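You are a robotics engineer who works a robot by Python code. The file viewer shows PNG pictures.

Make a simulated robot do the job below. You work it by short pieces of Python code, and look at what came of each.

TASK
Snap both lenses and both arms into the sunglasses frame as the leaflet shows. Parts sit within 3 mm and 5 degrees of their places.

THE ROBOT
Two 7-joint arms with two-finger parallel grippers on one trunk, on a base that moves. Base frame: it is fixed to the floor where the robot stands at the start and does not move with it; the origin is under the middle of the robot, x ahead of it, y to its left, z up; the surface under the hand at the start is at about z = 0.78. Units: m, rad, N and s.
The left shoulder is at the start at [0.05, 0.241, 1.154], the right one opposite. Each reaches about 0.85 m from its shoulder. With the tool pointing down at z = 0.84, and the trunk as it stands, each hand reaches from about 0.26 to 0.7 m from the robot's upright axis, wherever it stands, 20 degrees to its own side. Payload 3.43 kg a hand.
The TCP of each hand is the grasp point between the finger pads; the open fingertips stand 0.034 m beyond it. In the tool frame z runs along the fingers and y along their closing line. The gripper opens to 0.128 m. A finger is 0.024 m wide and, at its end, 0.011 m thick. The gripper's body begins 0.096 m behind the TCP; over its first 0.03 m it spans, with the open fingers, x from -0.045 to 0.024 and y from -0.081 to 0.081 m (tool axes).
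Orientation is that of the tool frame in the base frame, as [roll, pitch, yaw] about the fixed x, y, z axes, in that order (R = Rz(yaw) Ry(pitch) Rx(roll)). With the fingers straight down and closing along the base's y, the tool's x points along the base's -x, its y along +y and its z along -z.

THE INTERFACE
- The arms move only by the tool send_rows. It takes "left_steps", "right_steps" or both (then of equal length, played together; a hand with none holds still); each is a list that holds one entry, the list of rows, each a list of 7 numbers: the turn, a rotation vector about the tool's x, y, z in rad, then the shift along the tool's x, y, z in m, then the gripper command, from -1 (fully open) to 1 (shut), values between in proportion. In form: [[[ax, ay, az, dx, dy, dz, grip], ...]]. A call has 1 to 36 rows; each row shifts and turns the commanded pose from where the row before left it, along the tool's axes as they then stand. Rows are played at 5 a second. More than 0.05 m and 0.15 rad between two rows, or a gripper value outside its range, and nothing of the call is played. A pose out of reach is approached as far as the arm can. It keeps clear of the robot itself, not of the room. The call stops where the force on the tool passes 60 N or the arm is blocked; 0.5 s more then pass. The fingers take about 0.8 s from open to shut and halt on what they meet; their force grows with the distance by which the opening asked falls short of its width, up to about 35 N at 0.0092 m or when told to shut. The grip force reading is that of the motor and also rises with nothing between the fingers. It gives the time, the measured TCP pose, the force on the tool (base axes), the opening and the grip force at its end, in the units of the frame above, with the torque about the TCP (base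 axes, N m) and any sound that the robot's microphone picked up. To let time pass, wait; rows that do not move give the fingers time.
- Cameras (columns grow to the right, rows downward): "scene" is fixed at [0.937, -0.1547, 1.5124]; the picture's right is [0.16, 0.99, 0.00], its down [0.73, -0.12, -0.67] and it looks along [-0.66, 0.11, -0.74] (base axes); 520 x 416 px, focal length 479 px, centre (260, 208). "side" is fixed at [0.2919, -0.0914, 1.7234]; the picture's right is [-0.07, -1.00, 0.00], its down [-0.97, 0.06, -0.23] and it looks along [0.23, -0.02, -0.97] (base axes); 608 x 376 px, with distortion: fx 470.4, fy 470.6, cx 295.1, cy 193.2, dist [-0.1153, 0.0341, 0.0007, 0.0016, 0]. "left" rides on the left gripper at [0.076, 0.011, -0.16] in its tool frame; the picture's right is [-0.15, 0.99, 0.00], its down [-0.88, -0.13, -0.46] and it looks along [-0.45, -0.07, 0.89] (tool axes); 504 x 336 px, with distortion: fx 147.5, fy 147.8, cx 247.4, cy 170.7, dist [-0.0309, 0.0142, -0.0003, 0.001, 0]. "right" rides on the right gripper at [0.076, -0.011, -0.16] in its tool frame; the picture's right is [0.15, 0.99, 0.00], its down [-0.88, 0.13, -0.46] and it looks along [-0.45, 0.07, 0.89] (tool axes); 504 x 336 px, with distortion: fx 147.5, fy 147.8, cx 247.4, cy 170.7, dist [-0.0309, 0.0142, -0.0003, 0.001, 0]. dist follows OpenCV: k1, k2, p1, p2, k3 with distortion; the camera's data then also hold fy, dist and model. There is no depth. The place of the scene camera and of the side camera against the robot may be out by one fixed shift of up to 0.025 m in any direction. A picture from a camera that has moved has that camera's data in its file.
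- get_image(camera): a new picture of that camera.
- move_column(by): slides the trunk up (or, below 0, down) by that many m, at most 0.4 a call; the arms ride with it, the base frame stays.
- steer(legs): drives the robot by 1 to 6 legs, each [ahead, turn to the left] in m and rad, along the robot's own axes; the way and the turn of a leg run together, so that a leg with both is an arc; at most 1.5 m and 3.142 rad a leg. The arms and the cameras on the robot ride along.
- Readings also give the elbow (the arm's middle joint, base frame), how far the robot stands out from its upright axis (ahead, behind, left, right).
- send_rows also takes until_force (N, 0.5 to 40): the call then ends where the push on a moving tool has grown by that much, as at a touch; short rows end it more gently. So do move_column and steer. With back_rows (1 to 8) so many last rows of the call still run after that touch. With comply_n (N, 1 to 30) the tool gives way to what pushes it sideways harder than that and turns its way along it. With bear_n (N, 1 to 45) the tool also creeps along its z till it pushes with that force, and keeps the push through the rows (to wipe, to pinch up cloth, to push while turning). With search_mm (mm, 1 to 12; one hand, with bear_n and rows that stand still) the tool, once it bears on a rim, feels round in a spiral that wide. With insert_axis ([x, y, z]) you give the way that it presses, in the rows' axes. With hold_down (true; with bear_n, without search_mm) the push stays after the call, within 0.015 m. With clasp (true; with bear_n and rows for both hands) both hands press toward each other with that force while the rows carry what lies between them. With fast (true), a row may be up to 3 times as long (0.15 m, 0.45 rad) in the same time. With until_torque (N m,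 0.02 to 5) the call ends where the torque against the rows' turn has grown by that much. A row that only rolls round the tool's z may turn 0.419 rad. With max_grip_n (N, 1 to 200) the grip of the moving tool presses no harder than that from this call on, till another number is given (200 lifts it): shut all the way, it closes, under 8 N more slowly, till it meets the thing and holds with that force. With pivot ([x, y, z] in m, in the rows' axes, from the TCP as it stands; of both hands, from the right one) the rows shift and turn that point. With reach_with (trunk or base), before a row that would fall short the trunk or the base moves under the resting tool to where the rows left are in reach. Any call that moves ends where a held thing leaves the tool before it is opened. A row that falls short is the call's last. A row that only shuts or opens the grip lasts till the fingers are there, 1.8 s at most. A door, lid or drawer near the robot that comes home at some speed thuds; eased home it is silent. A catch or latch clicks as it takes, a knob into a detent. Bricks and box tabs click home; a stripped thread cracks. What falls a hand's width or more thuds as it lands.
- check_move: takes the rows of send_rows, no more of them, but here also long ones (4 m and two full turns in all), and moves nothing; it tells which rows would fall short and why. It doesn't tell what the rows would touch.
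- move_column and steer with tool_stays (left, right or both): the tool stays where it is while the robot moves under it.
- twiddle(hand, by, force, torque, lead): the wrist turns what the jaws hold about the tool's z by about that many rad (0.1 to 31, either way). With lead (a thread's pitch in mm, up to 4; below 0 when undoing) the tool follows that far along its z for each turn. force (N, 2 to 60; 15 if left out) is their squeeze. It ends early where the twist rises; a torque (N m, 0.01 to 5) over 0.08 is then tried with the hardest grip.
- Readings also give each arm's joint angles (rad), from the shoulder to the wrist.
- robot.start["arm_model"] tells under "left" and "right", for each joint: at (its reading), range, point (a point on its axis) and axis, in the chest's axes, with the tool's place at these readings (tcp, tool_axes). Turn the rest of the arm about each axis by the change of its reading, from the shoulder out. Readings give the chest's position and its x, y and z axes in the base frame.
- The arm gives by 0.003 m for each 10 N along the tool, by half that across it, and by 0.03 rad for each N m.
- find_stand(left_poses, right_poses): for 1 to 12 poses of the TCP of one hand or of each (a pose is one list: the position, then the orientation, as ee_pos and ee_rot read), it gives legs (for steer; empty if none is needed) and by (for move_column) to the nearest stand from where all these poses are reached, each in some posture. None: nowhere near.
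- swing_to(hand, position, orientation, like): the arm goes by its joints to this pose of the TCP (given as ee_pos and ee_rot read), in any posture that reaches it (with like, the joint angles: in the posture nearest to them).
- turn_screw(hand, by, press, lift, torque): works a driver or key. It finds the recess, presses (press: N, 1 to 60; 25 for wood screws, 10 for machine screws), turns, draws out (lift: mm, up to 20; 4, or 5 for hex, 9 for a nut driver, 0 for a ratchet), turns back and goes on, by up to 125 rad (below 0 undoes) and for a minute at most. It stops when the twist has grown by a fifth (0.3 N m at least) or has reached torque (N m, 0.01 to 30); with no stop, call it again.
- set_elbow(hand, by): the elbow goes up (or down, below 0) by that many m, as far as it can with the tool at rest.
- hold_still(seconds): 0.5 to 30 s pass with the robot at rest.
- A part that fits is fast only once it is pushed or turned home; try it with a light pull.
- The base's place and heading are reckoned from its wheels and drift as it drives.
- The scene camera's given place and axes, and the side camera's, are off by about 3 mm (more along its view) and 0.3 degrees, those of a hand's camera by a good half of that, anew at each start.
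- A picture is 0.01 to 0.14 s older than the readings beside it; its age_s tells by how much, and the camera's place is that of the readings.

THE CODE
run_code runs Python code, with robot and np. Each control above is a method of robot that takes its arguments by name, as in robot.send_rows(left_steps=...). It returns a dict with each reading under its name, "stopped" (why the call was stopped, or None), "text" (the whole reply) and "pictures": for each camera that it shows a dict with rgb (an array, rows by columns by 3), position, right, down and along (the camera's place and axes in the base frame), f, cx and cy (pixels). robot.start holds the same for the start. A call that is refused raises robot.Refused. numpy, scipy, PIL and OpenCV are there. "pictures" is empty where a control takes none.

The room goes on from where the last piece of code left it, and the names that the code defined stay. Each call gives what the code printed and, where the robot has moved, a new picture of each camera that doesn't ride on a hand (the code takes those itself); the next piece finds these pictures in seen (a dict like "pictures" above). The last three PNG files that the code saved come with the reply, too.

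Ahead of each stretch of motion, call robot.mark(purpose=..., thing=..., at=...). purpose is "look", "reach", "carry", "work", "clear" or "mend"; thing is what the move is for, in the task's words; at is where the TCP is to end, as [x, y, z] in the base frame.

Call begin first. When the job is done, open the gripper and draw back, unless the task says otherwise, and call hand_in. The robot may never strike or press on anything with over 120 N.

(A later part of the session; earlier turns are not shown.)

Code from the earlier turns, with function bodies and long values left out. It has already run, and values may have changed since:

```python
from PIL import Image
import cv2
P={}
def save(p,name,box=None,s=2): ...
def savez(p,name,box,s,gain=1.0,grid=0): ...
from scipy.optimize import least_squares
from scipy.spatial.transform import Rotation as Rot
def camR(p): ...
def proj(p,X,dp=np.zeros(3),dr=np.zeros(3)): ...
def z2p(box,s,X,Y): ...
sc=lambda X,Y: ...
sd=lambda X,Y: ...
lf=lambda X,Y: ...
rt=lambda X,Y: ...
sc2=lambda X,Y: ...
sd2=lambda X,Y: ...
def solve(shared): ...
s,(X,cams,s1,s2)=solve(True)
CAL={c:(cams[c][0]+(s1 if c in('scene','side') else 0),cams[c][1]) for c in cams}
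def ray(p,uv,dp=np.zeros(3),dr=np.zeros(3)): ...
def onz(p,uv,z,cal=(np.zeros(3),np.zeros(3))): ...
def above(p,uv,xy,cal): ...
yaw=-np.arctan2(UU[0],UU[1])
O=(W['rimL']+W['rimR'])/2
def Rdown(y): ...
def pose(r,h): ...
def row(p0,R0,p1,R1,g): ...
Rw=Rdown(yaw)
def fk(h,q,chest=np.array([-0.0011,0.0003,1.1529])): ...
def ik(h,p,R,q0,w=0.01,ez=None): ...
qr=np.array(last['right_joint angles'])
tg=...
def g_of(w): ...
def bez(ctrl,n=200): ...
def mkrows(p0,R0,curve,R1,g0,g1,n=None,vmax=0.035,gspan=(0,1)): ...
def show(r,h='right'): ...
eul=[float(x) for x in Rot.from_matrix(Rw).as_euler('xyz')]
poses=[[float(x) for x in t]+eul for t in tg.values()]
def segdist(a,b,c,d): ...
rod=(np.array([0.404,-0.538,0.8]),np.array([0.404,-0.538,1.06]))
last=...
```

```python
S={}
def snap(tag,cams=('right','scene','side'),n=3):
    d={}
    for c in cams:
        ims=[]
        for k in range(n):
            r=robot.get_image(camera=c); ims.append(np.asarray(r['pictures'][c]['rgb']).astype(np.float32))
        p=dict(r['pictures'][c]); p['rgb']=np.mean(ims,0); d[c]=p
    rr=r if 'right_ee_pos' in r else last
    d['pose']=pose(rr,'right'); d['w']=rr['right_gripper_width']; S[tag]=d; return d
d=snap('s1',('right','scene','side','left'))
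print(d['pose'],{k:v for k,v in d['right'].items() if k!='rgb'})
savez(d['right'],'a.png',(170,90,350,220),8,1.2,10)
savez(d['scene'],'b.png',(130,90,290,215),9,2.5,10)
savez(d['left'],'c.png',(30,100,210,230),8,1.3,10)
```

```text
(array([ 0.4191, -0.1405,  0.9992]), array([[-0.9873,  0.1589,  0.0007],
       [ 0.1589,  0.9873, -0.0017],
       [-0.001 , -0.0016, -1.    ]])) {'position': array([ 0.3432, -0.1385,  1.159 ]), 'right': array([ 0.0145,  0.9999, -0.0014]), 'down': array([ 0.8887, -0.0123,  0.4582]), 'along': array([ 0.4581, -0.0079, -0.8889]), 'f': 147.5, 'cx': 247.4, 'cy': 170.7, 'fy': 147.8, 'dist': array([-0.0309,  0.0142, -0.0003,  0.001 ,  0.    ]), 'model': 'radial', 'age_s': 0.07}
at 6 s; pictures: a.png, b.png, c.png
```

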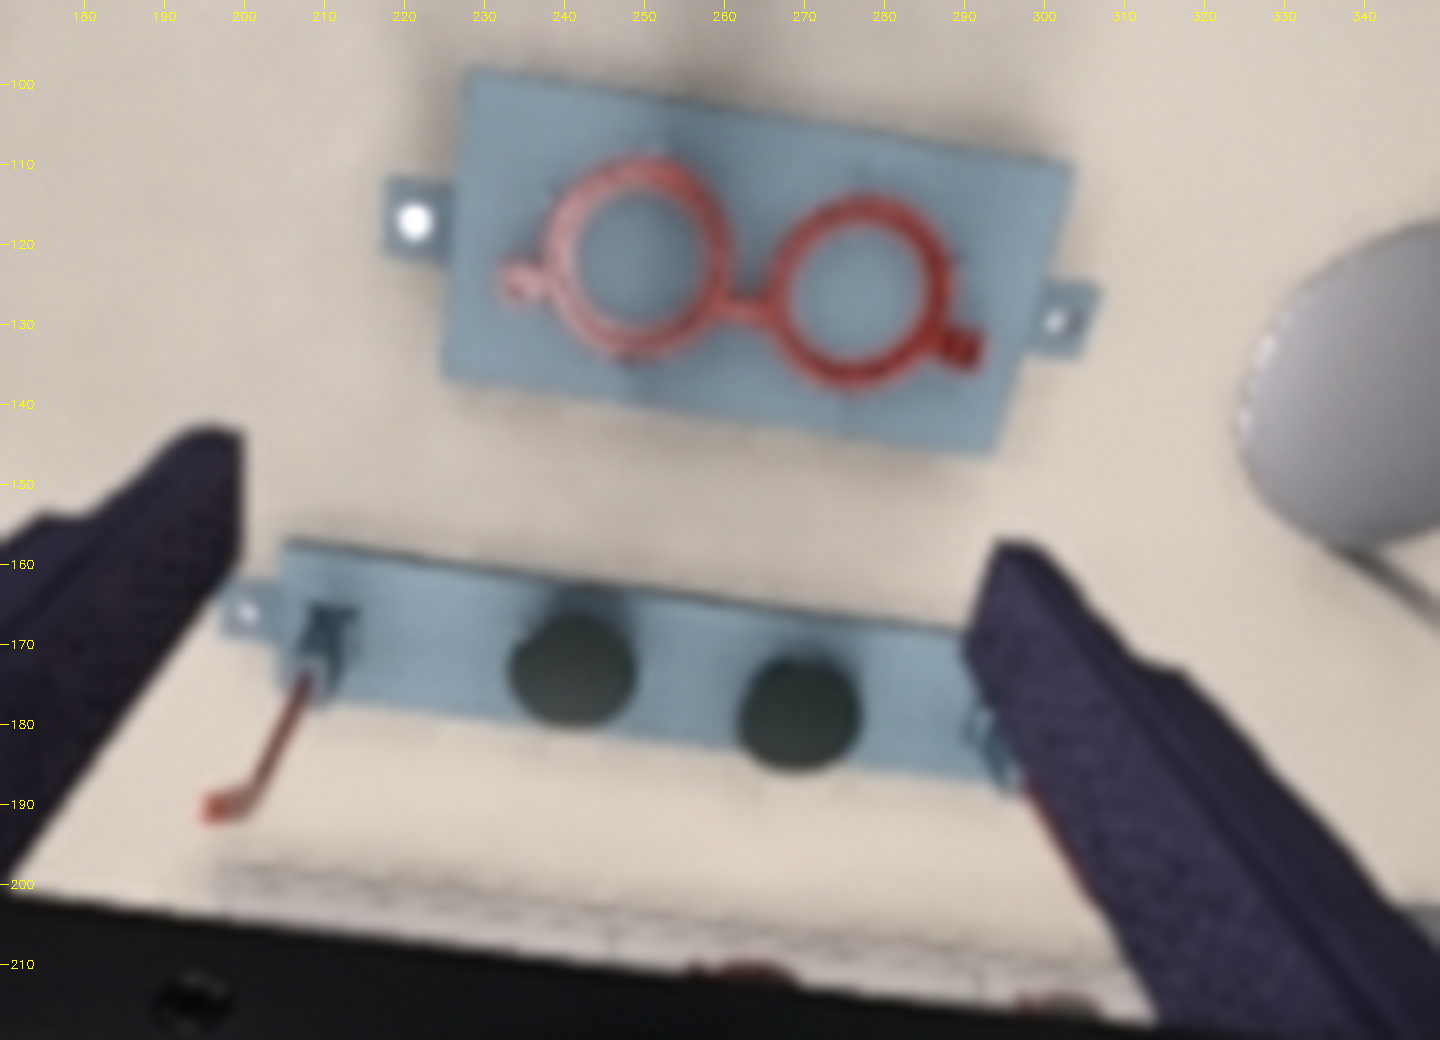

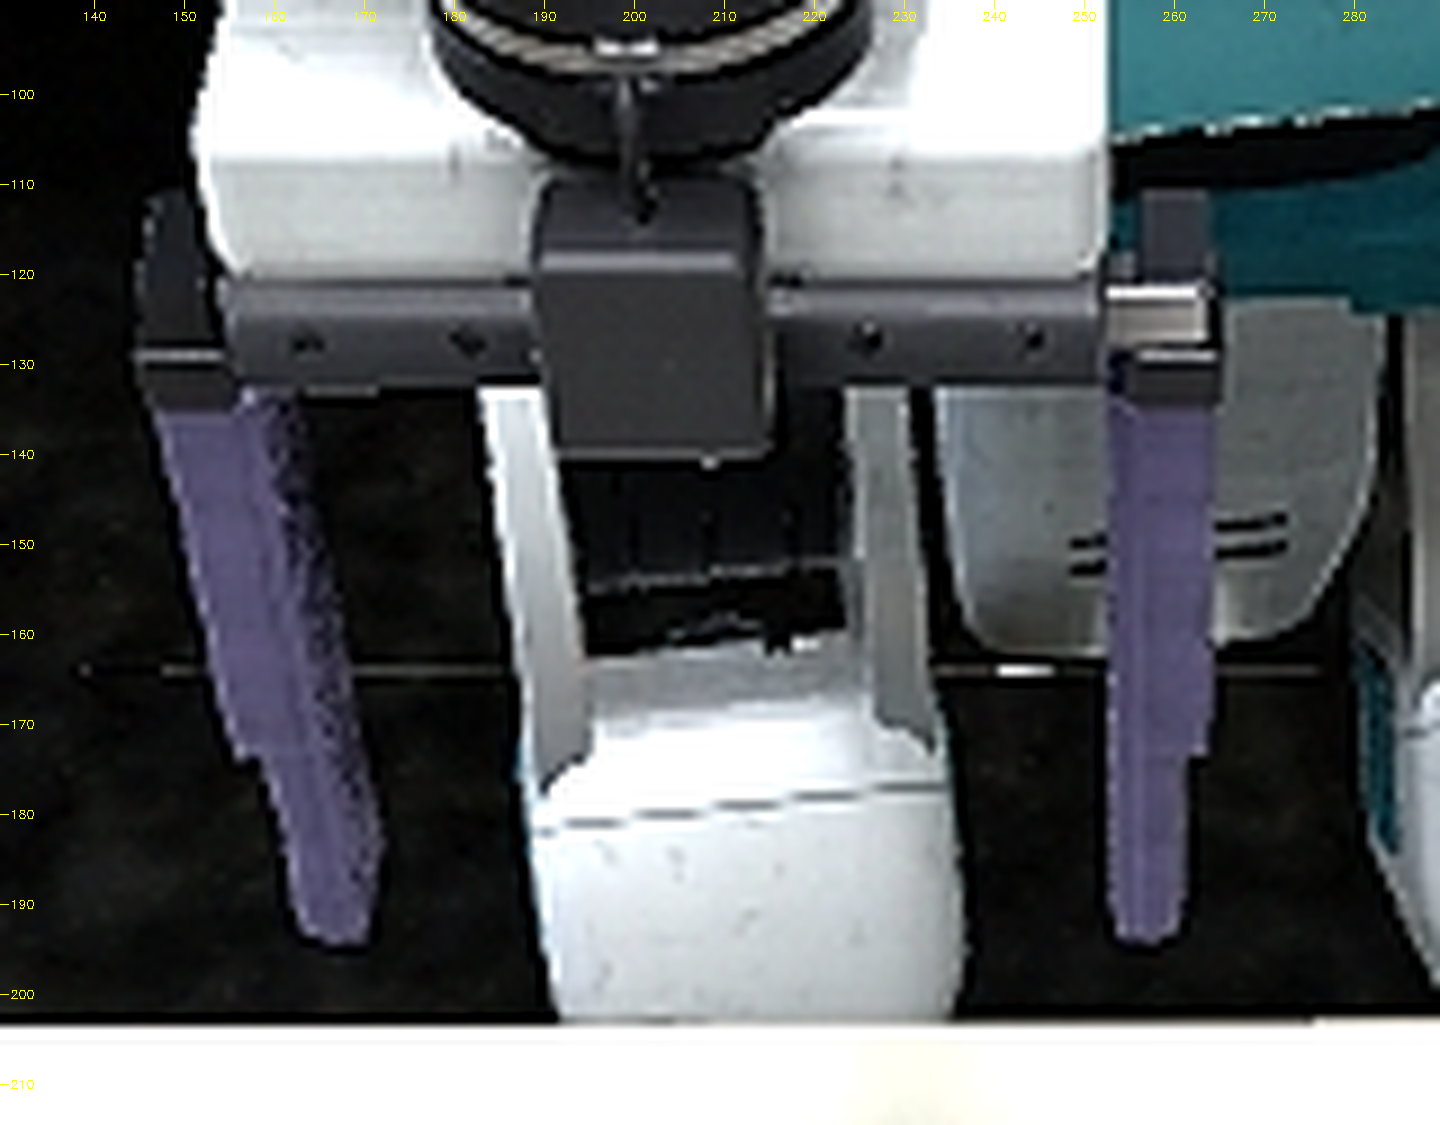

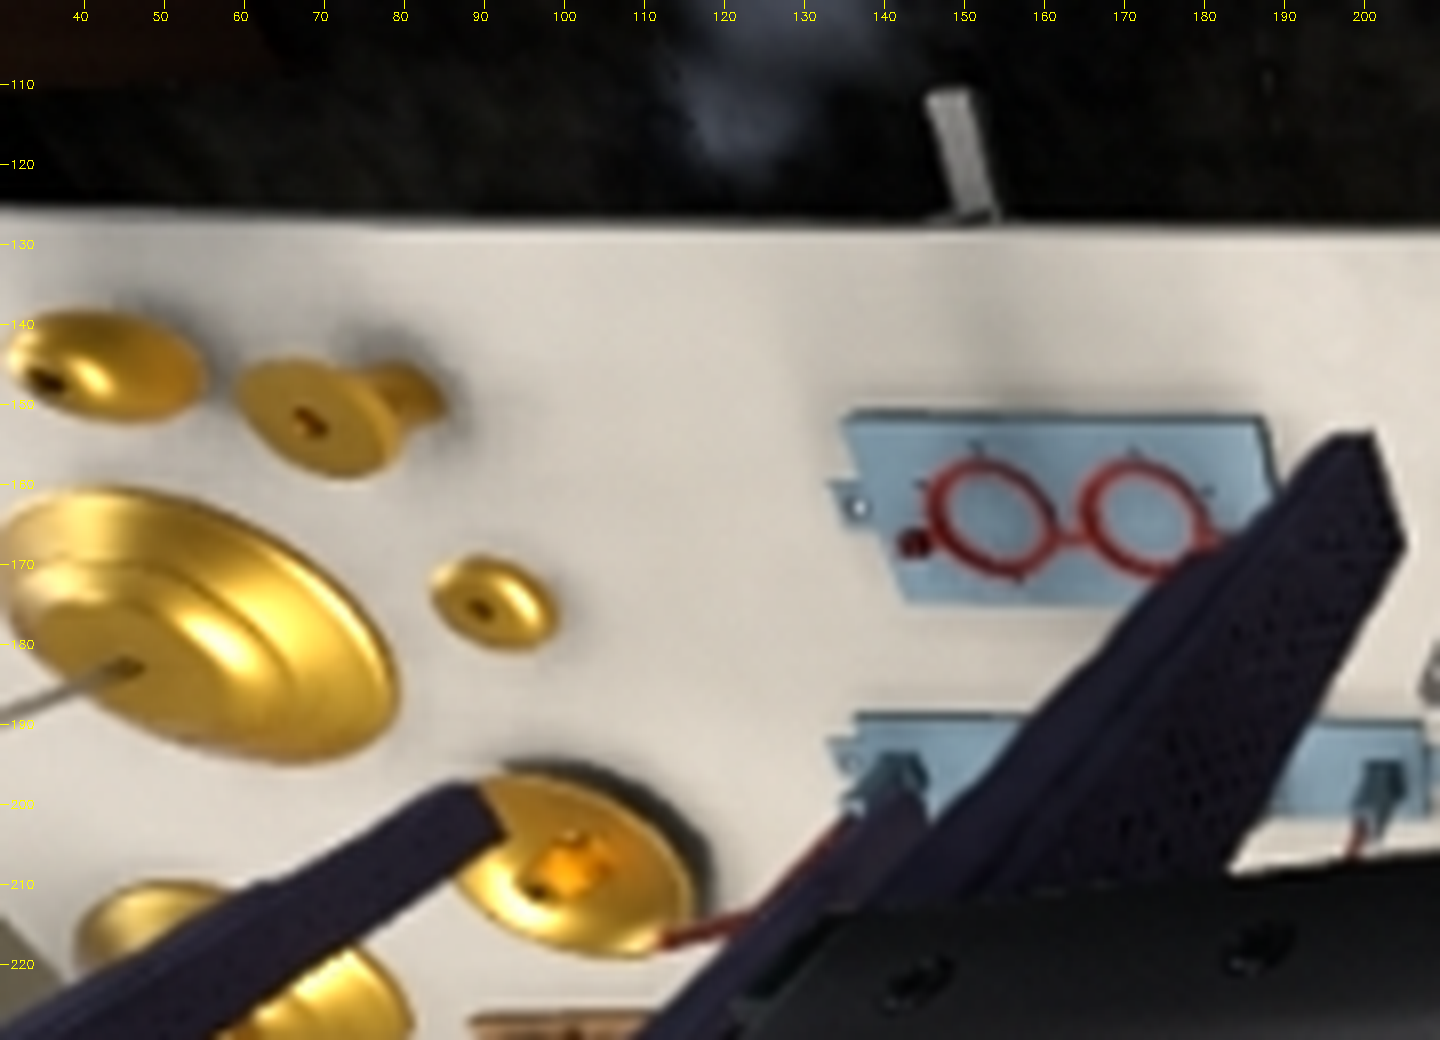

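```python
from scipy.ndimage import map_coordinates, gaussian_filter1d
S['s0']={'scene':P['scene'],'side':P['side'],'left':P['left'],'right':P['right'],'pose':pose(robot.start,'right'),'w':0.128}
def tool2w(ps,X): return ps[0]+np.atleast_2d(X)@ps[1].T
d=S['s1']
print(proj(d['right'],tool2w(d['pose'],[[.012,-.064,.034],[-.012,-.064,.034],[.012,.064,.034],[-.012,.064,.034]])))
print(proj(d['scene'],tool2w(d['pose'],[[.012,-.064,.034],[-.012,-.064,.034],[.012,.064,.034],[-.012,.064,.034]]),*CAL['scene']))
# parameters: name -> [value, prior mean, prior sd]   (mm, mrad, px)
PR={}
def addp(n,v,sd): PR[n]=[v,v,sd]
for n,v,sd_ in [('ox',O[0]*1e3,20),('oy',O[1]*1e3,20),('yaw',yaw*1e3,30),('zt',779.5,10),('ju',0.5,3),('jv',0,3),('jhu',45,3),('jhv',90,3),('jz',8,3),('fyaw',0,10),
 ('ru',140.3,4),('rv',0,3),('rhu',30,3),('rhv',140,3),('rz',4,2),('ryaw',0,10),
 ('lLu',142.7,5),('lLv',45.8,5),('lRu',136.6,5),('lRv',-35.4,5),('lr',23,2),('lz',22.5,5),('lt',2.5,1.5),
 ('rimv',33.5,2),('ro',28,2),('rh',6,3),('ri',20.5,2),('lh',2,1.5)]: addp(n,v,sd_)
for c in ('scene','side','left','right'):
    k=1 if c in('scene','side') else 0.55
    for i in range(3): addp(f'{c}p{i}',0,(2.0 if i<2 else 3.5)*k); addp(f'{c}r{i}',0,3.5*k)
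    addp(c+'pp',-0.25,0.25)
    for o in('plate','lens','rim'): addp(c+'b'+o,0,0.25)
for i in range(3): addp(f'sh{i}',0,15); PR[f'sh{i}'][0]=s1[i]*1e3
def val(): return {k:v[0] for k,v in PR.items()}
def uvw(q,A,dy=0):
    A=np.atleast_2d(A); y=(q['yaw']+dy)*1e-3; c,s=np.cos(y),np.sin(y)
    return np.stack([q['ox']+c*A[:,0]-s*A[:,1],q['oy']+s*A[:,0]+c*A[:,1],q['zt']+A[:,2]],1)*1e-3
def cal(q,c,p,tag=None):
    dp=camR(p).T@np.array([q[f'{c}p{i}'] for i in range(3)])*1e-3; dr=np.array([q[f'{c}r{i}'] for i in range(3)])*1e-3
    if c in('scene','side'): dp=dp+np.array([q[f'sh{i}'] for i in range(3)])*1e-3
    elif f'{tag}{c}p0' in q:
        dp=dp+np.array([q[f'{tag}{c}p{i}'] for i in range(3)])*1e-3; dr=dr+np.array([q[f'{tag}{c}r{i}'] for i in range(3)])*1e-3
    return dp,dr
def pj(q,tag,c,X): p=S[tag][c]; return proj(p,X,*cal(q,c,p,tag))+q[c+'pp']
def rayq(q,tag,c,uv): p=S[tag][c]; return ray(p,np.array(uv,float)-q[c+'pp'],*cal(q,c,p,tag))
def rect(cu,cv,hu,hv,t,z,e=0):
    k=np.floor(t).astype(int); f=(t-k)*2-1
    u=np.choose(k,[hu+e+0*f,-f*hu,-hu-e+0*f,f*hu]); v=np.choose(k,[f*hv,hv+e+0*f,-f*hv,-hv-e+0*f])
    return np.stack([cu+u,cv+v,z+0*f],1)
def circ(cu,cv,r,t,z): return np.stack([cu+r*np.cos(t),cv+r*np.sin(t),z+0*t],1)
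tr=np.r_[np.linspace(.06,.94,16),1+np.array([.1,.18,.26,.74,.82,.9]),2+np.linspace(.06,.94,16),3+np.array([.1,.18,.26,.74,.82,.9])]
tr2=np.r_[np.linspace(.04,.96,24),1+np.array([.12,.18,.82,.88]),2+np.linspace(.04,.96,24),3+np.array([.12,.18,.82,.88])]
tc=np.linspace(0,2*np.pi,36,endpoint=False)
def notin(t,rs): 
    a=np.degrees(t); return t[~np.any([(a>=x)&(a<=y) for x,y in rs],0)]
OBJ={'jig':(lambda q,t,l,e=0:uvw(q,rect(q['ju'],q['jv'],q['jhu'],q['jhv'],t,l*q['jz'],e)),tr,'plate'),
 'rack':(lambda q,t,l,e=0:uvw(q,rect(q['ru'],q['rv'],q['rhu'],q['rhv'],t,l*q['rz'],e),q['ryaw']),tr2,'plate')}
for sn,sg in(('L',1),('R',-1)):
    OBJ['lens'+sn]=(lambda q,t,l,e=0,sn=sn:uvw(q,circ(q[f'l{sn}u'],q[f'l{sn}v'],q['lr']+e,t,q['lz']-(1-l)*q['lt'])),tc,'lens')
    OBJ['ro'+sn]=(lambda q,t,l,e=0,sg=sg:uvw(q,circ(0,sg*q['rimv'],q['ro']+e,t,q['jz']+l*q['rh']),q['fyaw']),notin(tc,[(45,95),(265,315)]),'rim')
    OBJ['ri'+sn]=(lambda q,t,l,e=0,sg=sg:uvw(q,circ(0,sg*q['rimv'],q['ri']-e,t,q['jz']+l*q['lh']),q['fyaw']),tc,'rim')
def hull(mask,uv):
    cv2.fillConvexPoly(mask,cv2.convexHull(np.round(np.clip(uv,-3000,3000)).astype(np.int32)),1)
def boxpts(x,y,z): return np.array([[a,b,c] for a in x for b in y for c in z],float)
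def occl(q,tag,c):
    d=S[tag]; m=np.zeros(d[c]['rgb'].shape[:2],np.uint8)
    hands=[(d['pose'],d['w'])]
    if c=='left' or tag=='s0': hands.append((pose(robot.start if tag=='s0' else last,'left'),0.128))
    for k,(ps,w) in enumerate(hands):
        own=(c=='right' and k==0) or (c=='left' and k==1)
        for sg in(1,-1):
            hull(m,pj(q,tag,c,tool2w(ps,np.r_[boxpts([-.012,.012],[sg*w/2,sg*(w/2+.011)],[.034]),boxpts([-.015,.015],[sg*w/2,sg*(w/2+.017)],[-.015,-.096])])))
        hull(m,pj(q,tag,c,tool2w(ps,boxpts([-.024,.024],[-.068,.068],[-.096,-.12 if own else -.18]))))
        if not own:
            hull(m,pj(q,tag,c,tool2w(ps,boxpts([-.047,.047],[-.047,.047],[-.1,-.29]))))
            hull(m,pj(q,tag,c,tool2w(ps,boxpts([0,.105],[-.035,.02],[-.15,-.2]))))
    return cv2.dilate(m,np.ones((7,7),np.uint8))
def chan(img,kind):
    a=np.asarray(img,np.float32)
    if kind=='plate': return -a[...,0]
    if kind=='lens': return -a.mean(2)
    return a[...,0]-a[...,2]
def edges(q,tag,c,names_,rng=2.5,OB=None):
    OB=OB or OBJ
    img=S[tag][c]['rgb']; m=occl(q,tag,c); out=[]
    m2=np.zeros_like(m)
    for sn in 'LR':
        hull(m2,pj(q,tag,c,np.r_[OBJ['lens'+sn][0](q,tc,1),uvw(q,circ(q[f'l{sn}u'],q[f'l{sn}v'],20,tc,4))]))
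        hull(m2,pj(q,tag,c,uvw(q,boxpts([128,152],np.array([110,130])*(1 if sn=='L' else -1),[4,60]))))
    m2=cv2.dilate(m2,np.ones((7,7),np.uint8))
    for n in names_:
        f,t,kind=OB[n]; ch=chan(img,kind)
        a=pj(q,tag,c,f(q,t,1)); b=pj(q,tag,c,f(q,t,0)); tn=pj(q,tag,c,f(q,t+1e-3,1))-a; o=pj(q,tag,c,f(q,t,1,0.5))-a
        nn=np.stack([tn[:,1],-tn[:,0]],1); nn/=np.linalg.norm(nn,axis=1)[:,None]; nn*=np.sign((nn*o).sum(1))[:,None]
        lv=(((a-b)*nn).sum(1)>0).astype(float); p0=np.where(lv[:,None]>0,a,b)
        ss=np.arange(-rng-1.5,rng+1.51,0.1); keep=[];E=[]
        for i in range(len(t)):
            x,y=np.round(p0[i]).astype(int)
            if not(4<x<m.shape[1]-5 and 4<y<m.shape[0]-5) or m[y,x] or (n=='rack' and m2[y,x]): continue
            L=p0[i]+ss[:,None]*nn[i]; pr=map_coordinates(ch[y-9:y+10,x-9:x+10] if min(x,y)>=9 else ch,[L[:,1]-(y-9 if min(x,y)>=9 else 0),L[:,0]-(x-9 if min(x,y)>=9 else 0)],order=3,mode='nearest')
            g=-gaussian_filter1d(pr,4,order=1)*10; j=15+np.argmax(g[15:-15])
            if j in(15,len(g)-16) or g[j]<(9 if kind=='lens' else 7): continue
            dj=0.5*(g[j-1]-g[j+1])/(g[j-1]-2*g[j]+g[j+1]); keep.append(i); E.append(p0[i]+(ss[j]+0.1*dj)*nn[i])
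        if len(keep)>3: out.append((tag,c,n,t[keep],lv[keep],nn[keep],np.array(E)))
    return out
VIEWS={}
def addview(tag,c,names_):
    VIEWS[(tag,c)]=list(names_)
    if c in('left','right') and f'{tag}{c}p0' not in PR:
        for i in range(3): addp(f'{tag}{c}p{i}',0,0.3); addp(f'{tag}{c}r{i}',0,1.0)
EXTRA=[]
def fit(it=3,rng=2.5,verbose=True):
    global ED,COV
    keys=list(PR); mu=np.array([PR[k][1] for k in keys]); sd_=np.array([PR[k][2] for k in keys])
    for _ in range(it):
        q=val(); ED=[e for (tag,c),ns in VIEWS.items() for e in edges(q,tag,c,ns,rng)]
        def res(v):
            q=dict(zip(keys,v)); r=[]
            for tag,c,n,t,lv,nn,E in ED:
                x=(((pj(q,tag,c,OBJ[n][0](q,t,lv))-E)*nn).sum(1)+q[c+'b'+OBJ[n][2]])/0.25
                r.append(0.5*np.sign(x)*np.sqrt(2*np.log1p(x*x/2)))
            for f in EXTRA: r.append(np.ravel(f(q)))
            return np.r_[np.concatenate(r),(v-mu)/sd_]
        s=least_squares(res,np.array([PR[k][0] for k in keys],float),x_scale=sd_,max_nfev=12)
        for k,v in zip(keys,s.x): PR[k][0]=v
        rng=max(1.3,rng*0.7)
    COV=dict(zip(keys,np.sqrt(np.diag(np.linalg.inv(s.jac.T@s.jac))))); q=val()
    if verbose:
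        print('cost',s.cost,len(s.fun)); print(', '.join(f'{k}={q[k]:.2f}±{COV[k]:.2f}' for k in keys if not (k[0]=='s' and k[1].isdigit())))
    return q
def overlay(q,tag,c,box,s,name,gain=1.3,extra=()):
    a=np.clip(np.asarray(S[tag][c]['rgb'],np.float32)*gain,0,255).astype(np.uint8)
    a=np.array(Image.fromarray(a).crop(box).resize((int((box[2]-box[0])*s),int((box[3]-box[1])*s)),Image.LANCZOS))
    T=lambda p:tuple(np.round((p+0.5-np.array(box[:2]))*s).astype(int).tolist())
    for tg_,cc,n,t,lv,nn,E in ED:
        if (tg_,cc)==(tag,c):
            for p in pj(q,tag,c,OBJ[n][0](q,t,lv)): cv2.circle(a,T(p),2,(0,255,0),-1)
            for p in E: cv2.circle(a,T(p),1,(255,255,0),-1)
    for X_ in extra:
        for p in pj(q,tag,c,X_): cv2.circle(a,T(p),1,(0,255,255),-1)
    Image.fromarray(a).save(name)
ALL=list(OBJ)
addview('s1','scene',ALL); addview('s0','side',[n for n in ALL if n!='lensR']); addview('s0','left',ALL); addview('s0','right',ALL); addview('s1','right',ALL); addview('s1','left',ALL)
for c in cams:
    for i in range(3): PR[f'{c}r{i}'][0]=cams[c][1][i]*1e3
import time; t0=time.time(); q=fit(); print(time.time()-t0)
overlay(q,'s1','right',(170,90,350,220),8,'a.png'); overlay(q,'s1','scene',(130,215,350,345),7,'b.png',1.6)
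```

```text
[[201.0925 140.8274]
 [201.0198 157.2954]
 [293.4206 153.7721]
 [288.787  168.9838]]
[[173.0533 182.6177]
 [171.2344 193.5774]
 [253.9108 182.534 ]
 [253.8412 193.4831]]
cost 55.726493138135034 975
ox=405.64±1.35, oy=-100.41±1.29, yaw=-160.31±2.83, zt=778.52±2.36, ju=-0.22±0.16, jv=-0.13±0.23, jhu=45.43±0.38, jhv=90.33±0.54, jz=10.46±0.76, fyaw=-1.46±3.21, ru=139.83±0.64, rv=0.03±0.42, rhu=30.19±0.41, rhv=140.10±0.80, rz=5.80±1.19, ryaw=0.91±2.80, lLu=142.39±0.67, lLv=45.73±0.45, lRu=136.18±0.68, lRv=-35.16±0.45, lr=22.63±0.34, lz=23.64±0.80, lt=1.14±0.98, rimv=33.51±0.18, ro=28.02±0.32, rh=6.46±0.70, ri=20.26±0.30, lh=3.13±0.68, scenep0=-0.15±1.82, scener0=0.65±2.81, scenep1=1.07±1.89, scener1=-0.53±2.30, scenep2=-2.81±2.77, scener2=0.05±2.06, scenepp=-0.26±0.25, scenebplate=-0.28±0.16, sceneblens=-0.08±0.18, scenebrim=-0.23±0.15, sidep0=-0.34±1.83, sider0=2.75±2.86, sidep1=1.16±1.89, sider1=0.06±2.52, sidep2=-0.21±2.73, sider2=-3.46±2.07, sidepp=-0.28±0.25, sidebplate=0.02±0.16, sideblens=0.09±0.16, sidebrim=-0.04±0.15, leftp0=-0.51±1.04, leftr0=2.20±1.75, leftp1=1.38±0.99, leftr1=1.47±1.75, leftp2=-1.25±1.66, leftr2=1.59±1.77, leftpp=-0.40±0.22, leftbplate=-0.07±0.12, leftblens=-0.00±0.25, leftbrim=0.17±0.10, rightp0=0.63±1.04, rightr0=-1.26±1.81, rightp1=-1.35±0.99, rightr1=-1.27±1.83, rightp2=0.98±1.62, rightr2=0.89±1.65, rightpp=-0.18±0.23, rightbplate=0.04±0.13, rightblens=-0.05±0.12, rightbrim=0.05±0.12, sh0=13.89±3.18, sh1=1.80±2.69, sh2=-13.72±3.73
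17.414817571640015
at 6 s; pictures: a.png, b.png
```

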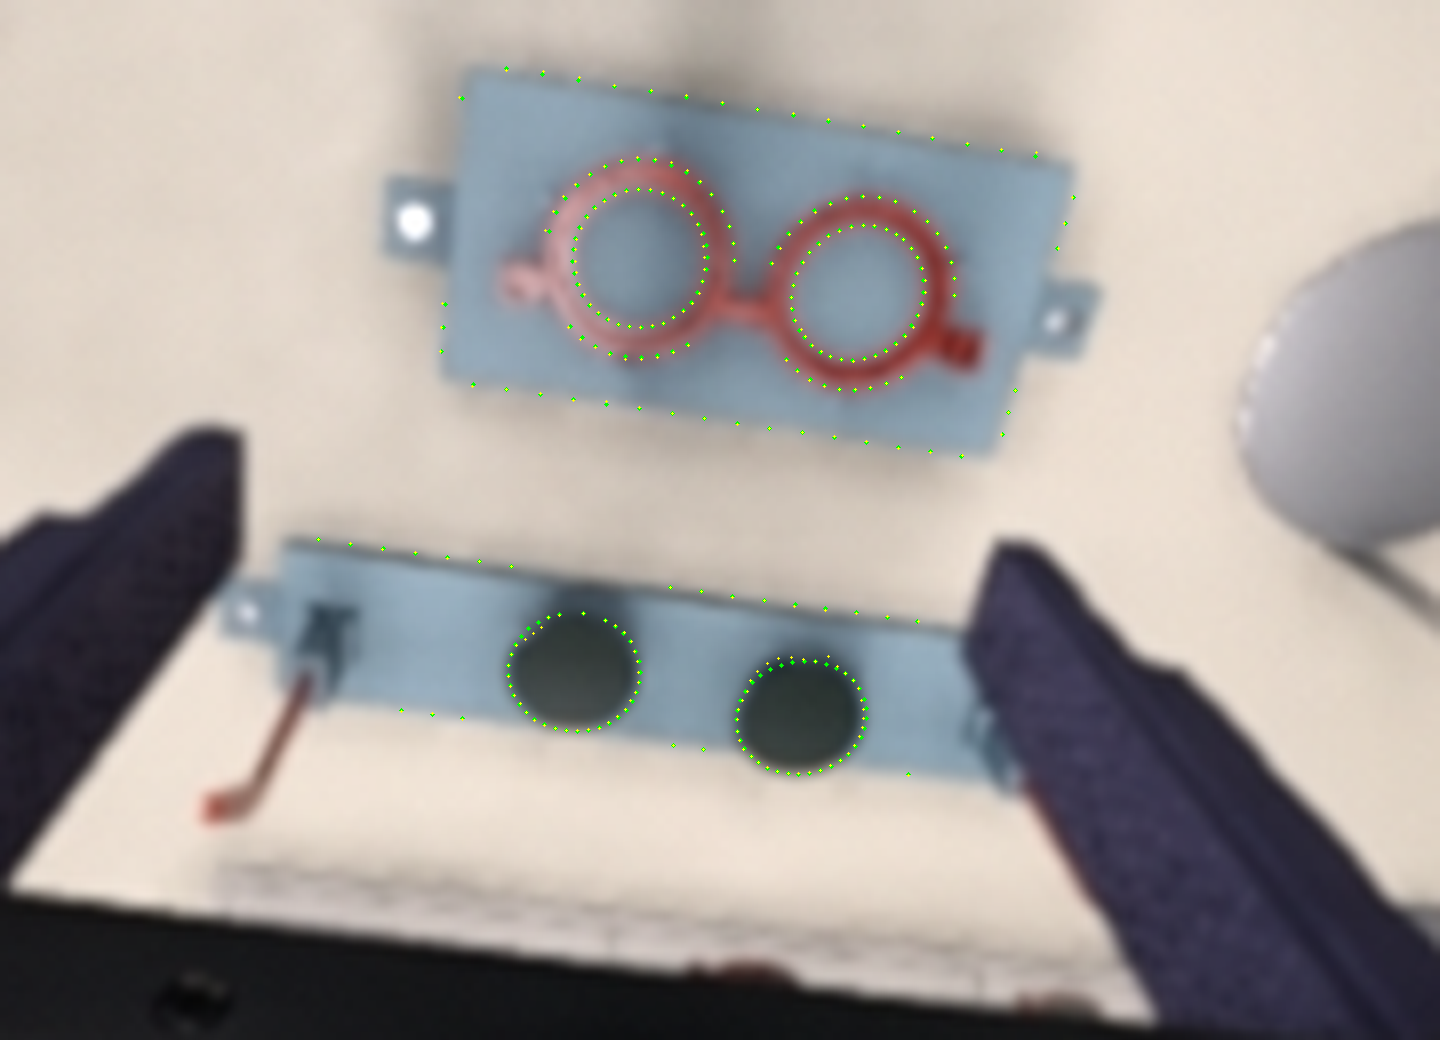

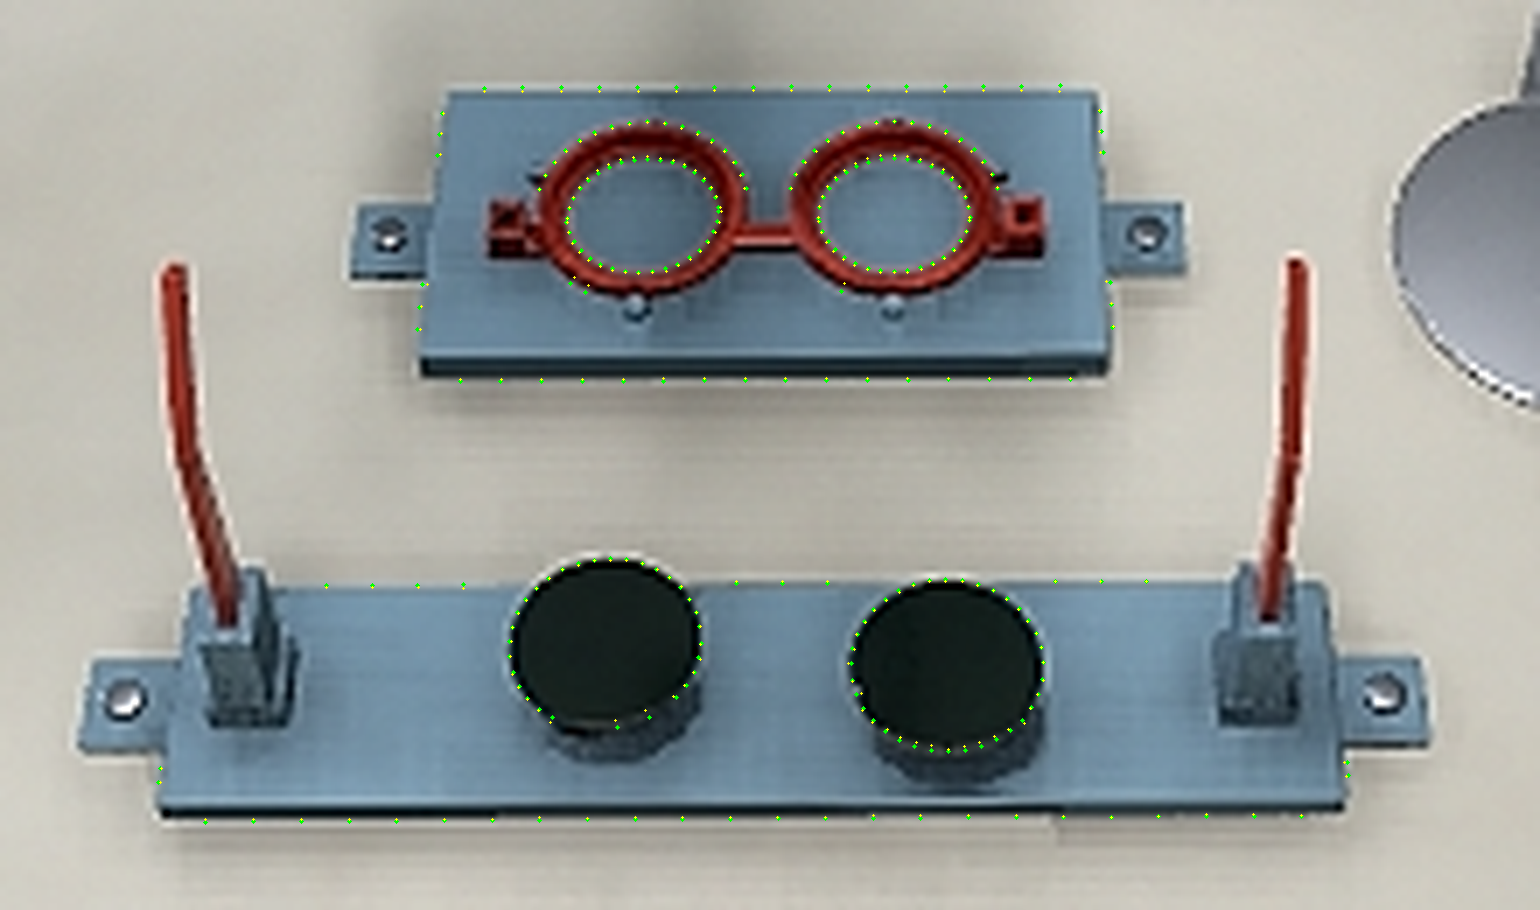

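```python
def go(ctrl,R1,g,n=None,vmax=0.035,g0=None,gspan=(0,1),dry=False,**kw):
    global last
    p0,R0=pose(last,'right')
    rows,pts=mkrows(p0,R0,bez([p0]+[np.array(c,float) for c in ctrl]),R1,g if g0 is None else g0,g,n,vmax,gspan)
    ck=robot.check_move(right_steps=[rows])['text']
    if dry or 'would fall short' in ck: print(ck); print(pts); return None
    last=robot.send_rows(right_steps=[rows],**kw); show(last); print('   elbow',last['right_elbow'],'chest',last['chest position'],'err mm',1e3*(np.array(last['right_ee_pos'])-pts[-1])); return last
def mark(purpose,thing,at): robot.mark(purpose=purpose,thing=thing,at=[float(x) for x in at])
LL=uvw(q,[q['lLu'],q['lLv'],q['lz']])[0]; print(LL)
RL45=Rdown(q['yaw']*1e-3+np.radians(45))
t=np.r_[LL[:2],0.858]
mark('reach','left lens',t)
go([[t[0]-0.01,t[1]-0.005,0.96],t],RL45,g_of(0.060))
d=snap('s2')
savez(d['right'],'a.png',(150,30,350,220),6,1.2,10)
savez(d['scene'],'b.png',(180,220,340,345),9,2.0,10)
```

```text
[ 0.5535 -0.078   0.8022]
t 8.8 stop None pos [0.5541, -0.0764, 0.8589] rot [3.139, -0.004, -2.515] F [-0.3, -0.4, -0.5] M [-0.01, -0.02, -0.02] w 0.0605 gf 0.0
   > right joints allow a turn about the tool's z of: [5.76, 0.0]
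   elbow [0.3549, -0.2945, 1.1369] chest [-0.0011, 0.0003, 1.1531] err mm [0.5951 1.5974 0.9   ]
at 9 s; pictures: scene, side, a.png, b.png
```

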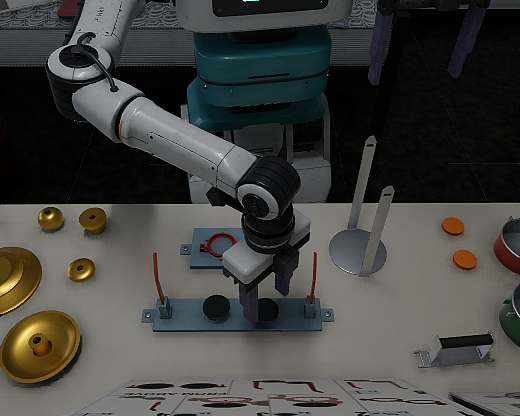

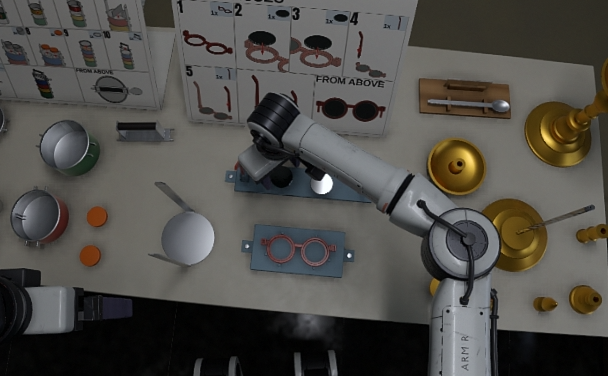

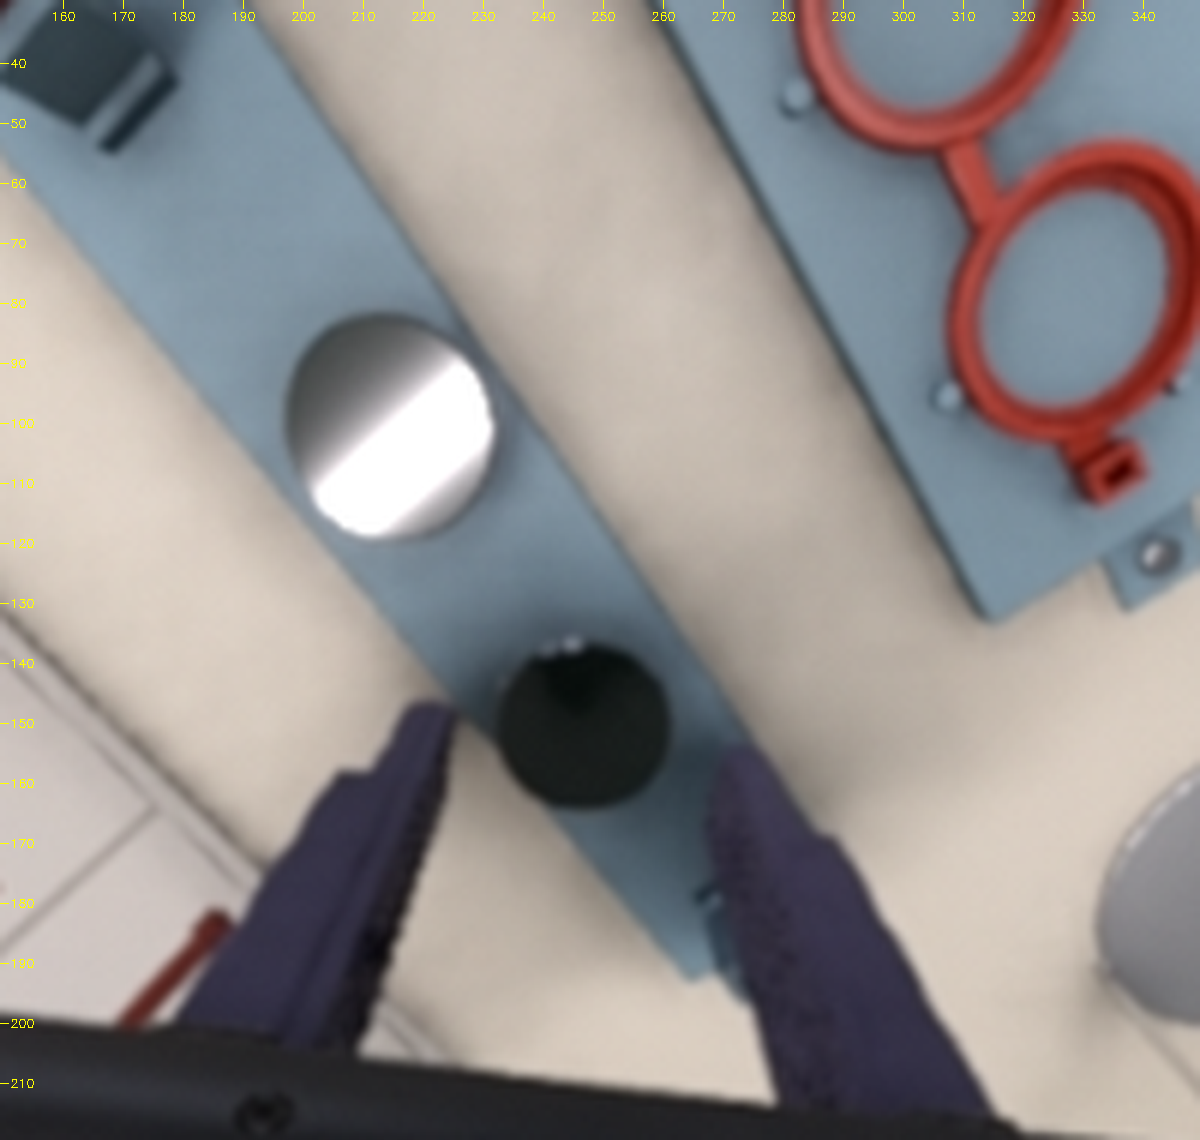

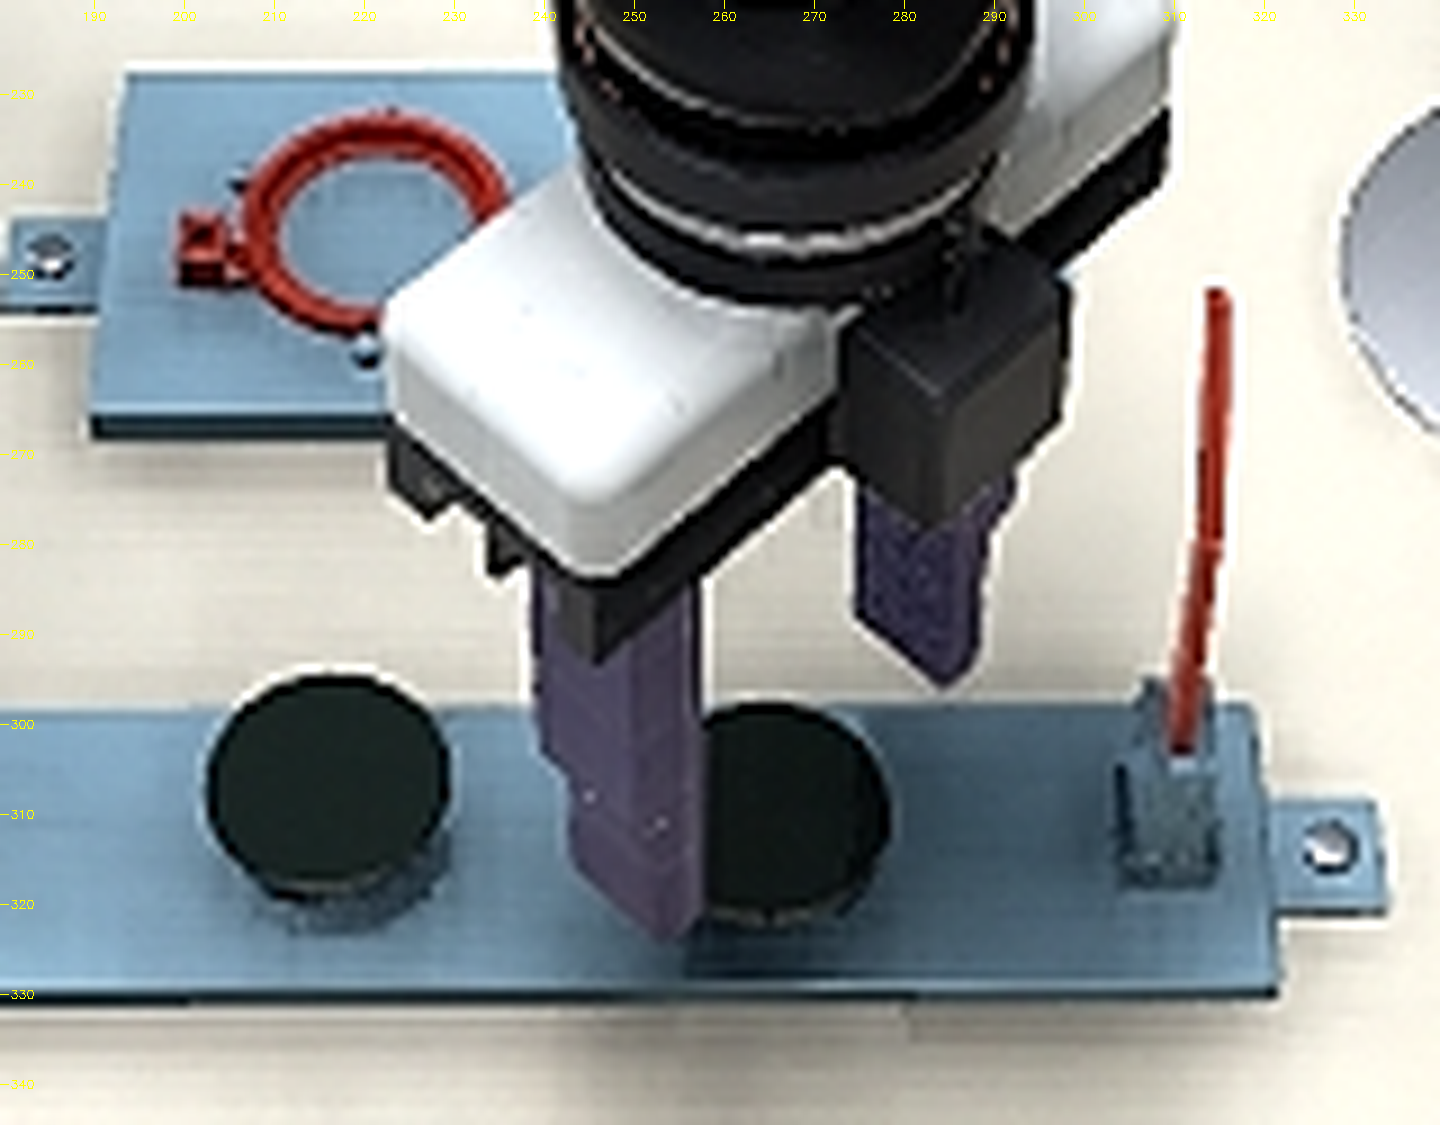

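```python
addp('fw',12,0.3); addp('ft',34,0.4); addp('fg',0,0.4)
for c in ('scene','side','left','right'): addp(c+'bfin',0,0.25)
S['s0']['lpose']=pose(robot.start,'left')
def finpts(q,ps,w,sg,A):
    # A: (a,b,c): x=a*fw, y=sg*(w/2+b), z=ft-c
    A=np.atleast_2d(A)
    return tool2w(ps,np.stack([A[:,0]*q['fw'],sg*(w*500+q['fg']+A[:,1]),q['ft']-A[:,2]],1)*1e-3)
FE=[([-.7,0,0],[.7,0,0],5),([1,0,3],[1,0,22],5),([-1,0,3],[-1,0,22],5),([1,3,0],[1,6,0],2),([-1,3,0],[-1,6,0],2)]
def findedge(img,p0,n,rng,thr=7):
    ss=np.arange(-rng-1.5,rng+1.51,0.1); L=p0+ss[:,None]*n
    x,y=np.round(p0).astype(int); x0=max(0,x-10); y0=max(0,y-10)
    sub=np.asarray(img[y0:y+11,x0:x+11],np.float32)
    pr=np.stack([map_coordinates(sub[...,k],[L[:,1]-y0,L[:,0]-x0],order=3,mode='nearest') for k in range(3)],1)
    g=np.linalg.norm(gaussian_filter1d(pr,4,order=1,axis=0),axis=1)*10/1.73; j=15+np.argmax(g[15:-15])
    if j in(15,len(g)-16) or g[j]<thr: return None
    dj=0.5*(g[j-1]-g[j+1])/(g[j-1]-2*g[j]+g[j+1]); return p0+(ss[j]+0.1*dj)*n
FIN={}
def finedges(q,tag,c,rng=2.5,sgs=(1,-1)):
    ps=S[tag]['lpose' if c=='left' else 'pose']; w=0.1282 if c=='left' else S[tag]['w']; out=[]
    for sg in sgs:
        cor=pj(q,tag,c,finpts(q,ps,w,sg,boxpts([-1,1],[0,11],[0,40]))); As=[];Ns=[];Es=[]
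        for a,b,n in FE:
            A=np.linspace(a,b,n); p=pj(q,tag,c,finpts(q,ps,w,sg,A)); tn=p[-1]-p[0]; nn=np.array([tn[1],-tn[0]])/np.linalg.norm(tn)
            dd=(cor-p[0])@nn
            if abs(dd.max())>abs(dd.min()): nn=-nn; dd=-dd
            if dd.max()>0.25: continue
            for i in range(n):
                e=findedge(S[tag][c]['rgb'],p[i],nn,rng)
                if e is not None: As.append(A[i]);Ns.append(nn);Es.append(e)
        if As: out.append((ps,w,sg,np.array(As),np.array(Ns),np.array(Es)))
    FIN[(tag,c)]=out
def finres(q,raw=False):
    r=[]
    for (tag,c),out in FIN.items():
        for ps,w,sg,A,N,E in out:
            x=(((pj(q,tag,c,finpts(q,ps,w,sg,A))-E)*N).sum(1)+q[c+'bfin'])
            if raw: print(tag,c,sg,np.round(x,1))
            x=x/0.3; r.append(0.7*np.sign(x)*np.sqrt(4*np.log1p(x*x/4)))
    return np.concatenate(r)
EXTRA[:]=[finres]
for c in('left','right'):
    for i in range(3): PR[f'{c}p{i}'][2]=1.8 if i<2 else 3; PR[f'{c}r{i}'][2]=3
addview('s2','right',['jig','rack','lensL','roL','riL','roR','riR'])
q=fit(2,3.0,False)
for it in range(2):
    for tag,c in (('s1','right'),('s2','right'),('s0','left'),('s1','scene'),('s2','scene')): finedges(q,tag,c,2.5 if it==0 else 1.5)
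    q=fit(1,1.6,it==1)
finres(q,True)
def finov(q,tag,c): return [finpts(q,ps,w,sg,A) for ps,w,sg,A,N,E in FIN[(tag,c)]]
overlay(q,'s2','right',(180,0,370,200),7,'a.png',1.3,finov(q,'s2','right')); overlay(q,'s2','scene',(195,275,300,335),14,'b.png',2.5,finov(q,'s2','scene'))
savez(S['s1']['scene'],'c.png',(195,288,285,332),17,4,5)
LL=uvw(q,[q['lLu'],q['lLv'],q['lz']])[0]; print(LL)
```

```text
Traceback (most recent call last):
  File "code16", line 45, in <module>
    q=fit(2,3.0,False)
  File "code14", line 111, in fit
    s=least_squares(res,np.array([PR[k][0] for k in keys],float),x_scale=sd_,max_nfev=12)
  File "code14", line 109, in res
    for f in EXTRA: r.append(np.ravel(f(q)))
                                      ~^^^
  File "code16", line 40, in finres
    return np.concatenate(r)
           ~~~~~~~~~~~~~~^^^
ValueError: need at least one array to concatenate
at 9 s; pictures: none, as the robot has not moved
```

```python
EXTRA[:]=[]
q=fit(2,3.0,False)
EXTRA[:]=[finres]
for it in range(2):
    for tag,c in (('s1','right'),('s2','right'),('s0','left'),('s1','scene'),('s2','scene')): finedges(q,tag,c,2.5 if it==0 else 1.5)
    q=fit(1,1.6,it==1)
finres(q,True)
def finov(q,tag,c): return [finpts(q,ps,w,sg,A) for ps,w,sg,A,N,E in FIN[(tag,c)]]
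overlay(q,'s2','right',(180,0,370,200),6,'a.png',1.3,finov(q,'s2','right')); overlay(q,'s2','scene',(195,275,300,335),14,'b.png',2.5,finov(q,'s2','scene'))
savez(S['s1']['scene'],'c.png',(195,288,285,332),17,4,5)
LL=uvw(q,[q['lLu'],q['lLv'],q['lz']])[0]; print(LL)
```

```text
cost 112.36677187810166 1322
ox=403.68±0.30, oy=-100.87±0.25, yaw=-160.27±2.30, zt=780.37±0.84, ju=-0.13±0.15, jv=-0.28±0.21, jhu=44.95±0.24, jhv=89.83±0.31, jz=11.40±0.62, fyaw=-0.17±2.58, ru=139.84±0.25, rv=0.15±0.36, rhu=30.15±0.24, rhv=139.96±0.42, rz=5.27±0.97, ryaw=1.56±2.32, lLu=142.64±0.30, lLv=45.95±0.34, lRu=136.20±0.35, lRv=-35.02±0.36, lr=22.35±0.26, lz=23.43±0.68, lt=1.54±0.98, rimv=33.46±0.08, ro=27.07±0.18, rh=5.59±0.47, ri=20.95±0.16, lh=1.56±0.55, scenep0=0.36±1.79, scener0=0.41±2.33, scenep1=0.93±1.83, scener1=1.61±1.94, scenep2=-3.98±2.60, scener2=0.03±1.06, scenepp=-0.26±0.25, scenebplate=-0.10±0.14, sceneblens=0.09±0.15, scenebrim=0.21±0.08, sidep0=0.14±1.80, sider0=2.85±2.63, sidep1=1.46±1.84, sider1=-0.81±2.43, sidep2=0.65±2.54, sider2=-2.59±1.78, sidepp=-0.29±0.25, sidebplate=0.11±0.11, sideblens=0.17±0.14, sidebrim=0.37±0.09, leftp0=-0.13±0.64, leftr0=2.01±2.29, leftp1=1.95±0.71, leftr1=4.10±1.97, leftp2=-1.56±1.07, leftr2=0.76±1.91, leftpp=-0.26±0.22, leftbplate=-0.05±0.11, leftblens=-0.00±0.25, leftbrim=0.45±0.07, rightp0=-0.30±0.42, rightr0=-1.11±1.89, rightp1=-2.72±0.48, rightr1=-3.22±1.74, rightp2=-0.48±0.72, rightr2=1.02±1.54, rightpp=-0.33±0.19, rightbplate=0.06±0.11, rightblens=-0.05±0.12, rightbrim=0.33±0.09, sh0=12.45±2.43, sh1=2.73±2.07, sh2=-11.88±2.56, fw=11.74±0.17, ft=34.01±0.39, fg=0.60±0.20, scenebfin=0.15±0.14, sidebfin=0.00±0.25, leftbfin=-0.06±0.17, rightbfin=-0.33±0.15
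s1 right 1 [ 0.3  0.4  0.4  0.4  0.6  0.2  0.  -0.  -0.4  0.   0.4  0.2]
s1 right -1 [ 0.  -0.   0.   0.   0.  -0.  -0.  -0.1  0.1  0.2  0.2  0.2]
s2 right 1 [-0.6  0.  -0.1 -0.6]
s2 right -1 [-0.1  0.   0.  -0.3 -0.7  0.1  0.1  0.1  0.1  0.2 -0.4 -0.5]
s0 left 1 [-0.  -0.  -0.1  0.   0.1 -0.   0.1 -0.1  0.1  0.1  0.  -0.4]
s0 left -1 [ 0.1  0.1  0.1  0.   0.1  0.1  0.  -0.1  0.  -0.3  0.2 -0.1]
s1 scene 1 [-0.4 -0.3 -0.4 -0.3 -0.3  0.6 -0.1 -0.  -0.1 -0.1  0.1 -0.3]
s1 scene -1 [-0.1  0.1 -0.3  0.1 -0.  -0.1 -0.2 -0.3 -0.  -0.2 -0.  -0.1]
s2 scene 1 [-0.  -0.   0.1 -0.  -0.   0.4  0.5  0.4  0.4  0.3 -0.1 -0.1]
s2 scene -1 [ 0.3  0.4  0.4  0.5  0.4 -0.2 -0.5]
[ 0.5518 -0.0783  0.8038]
at 9 s; pictures: a.png, b.png, c.png
```

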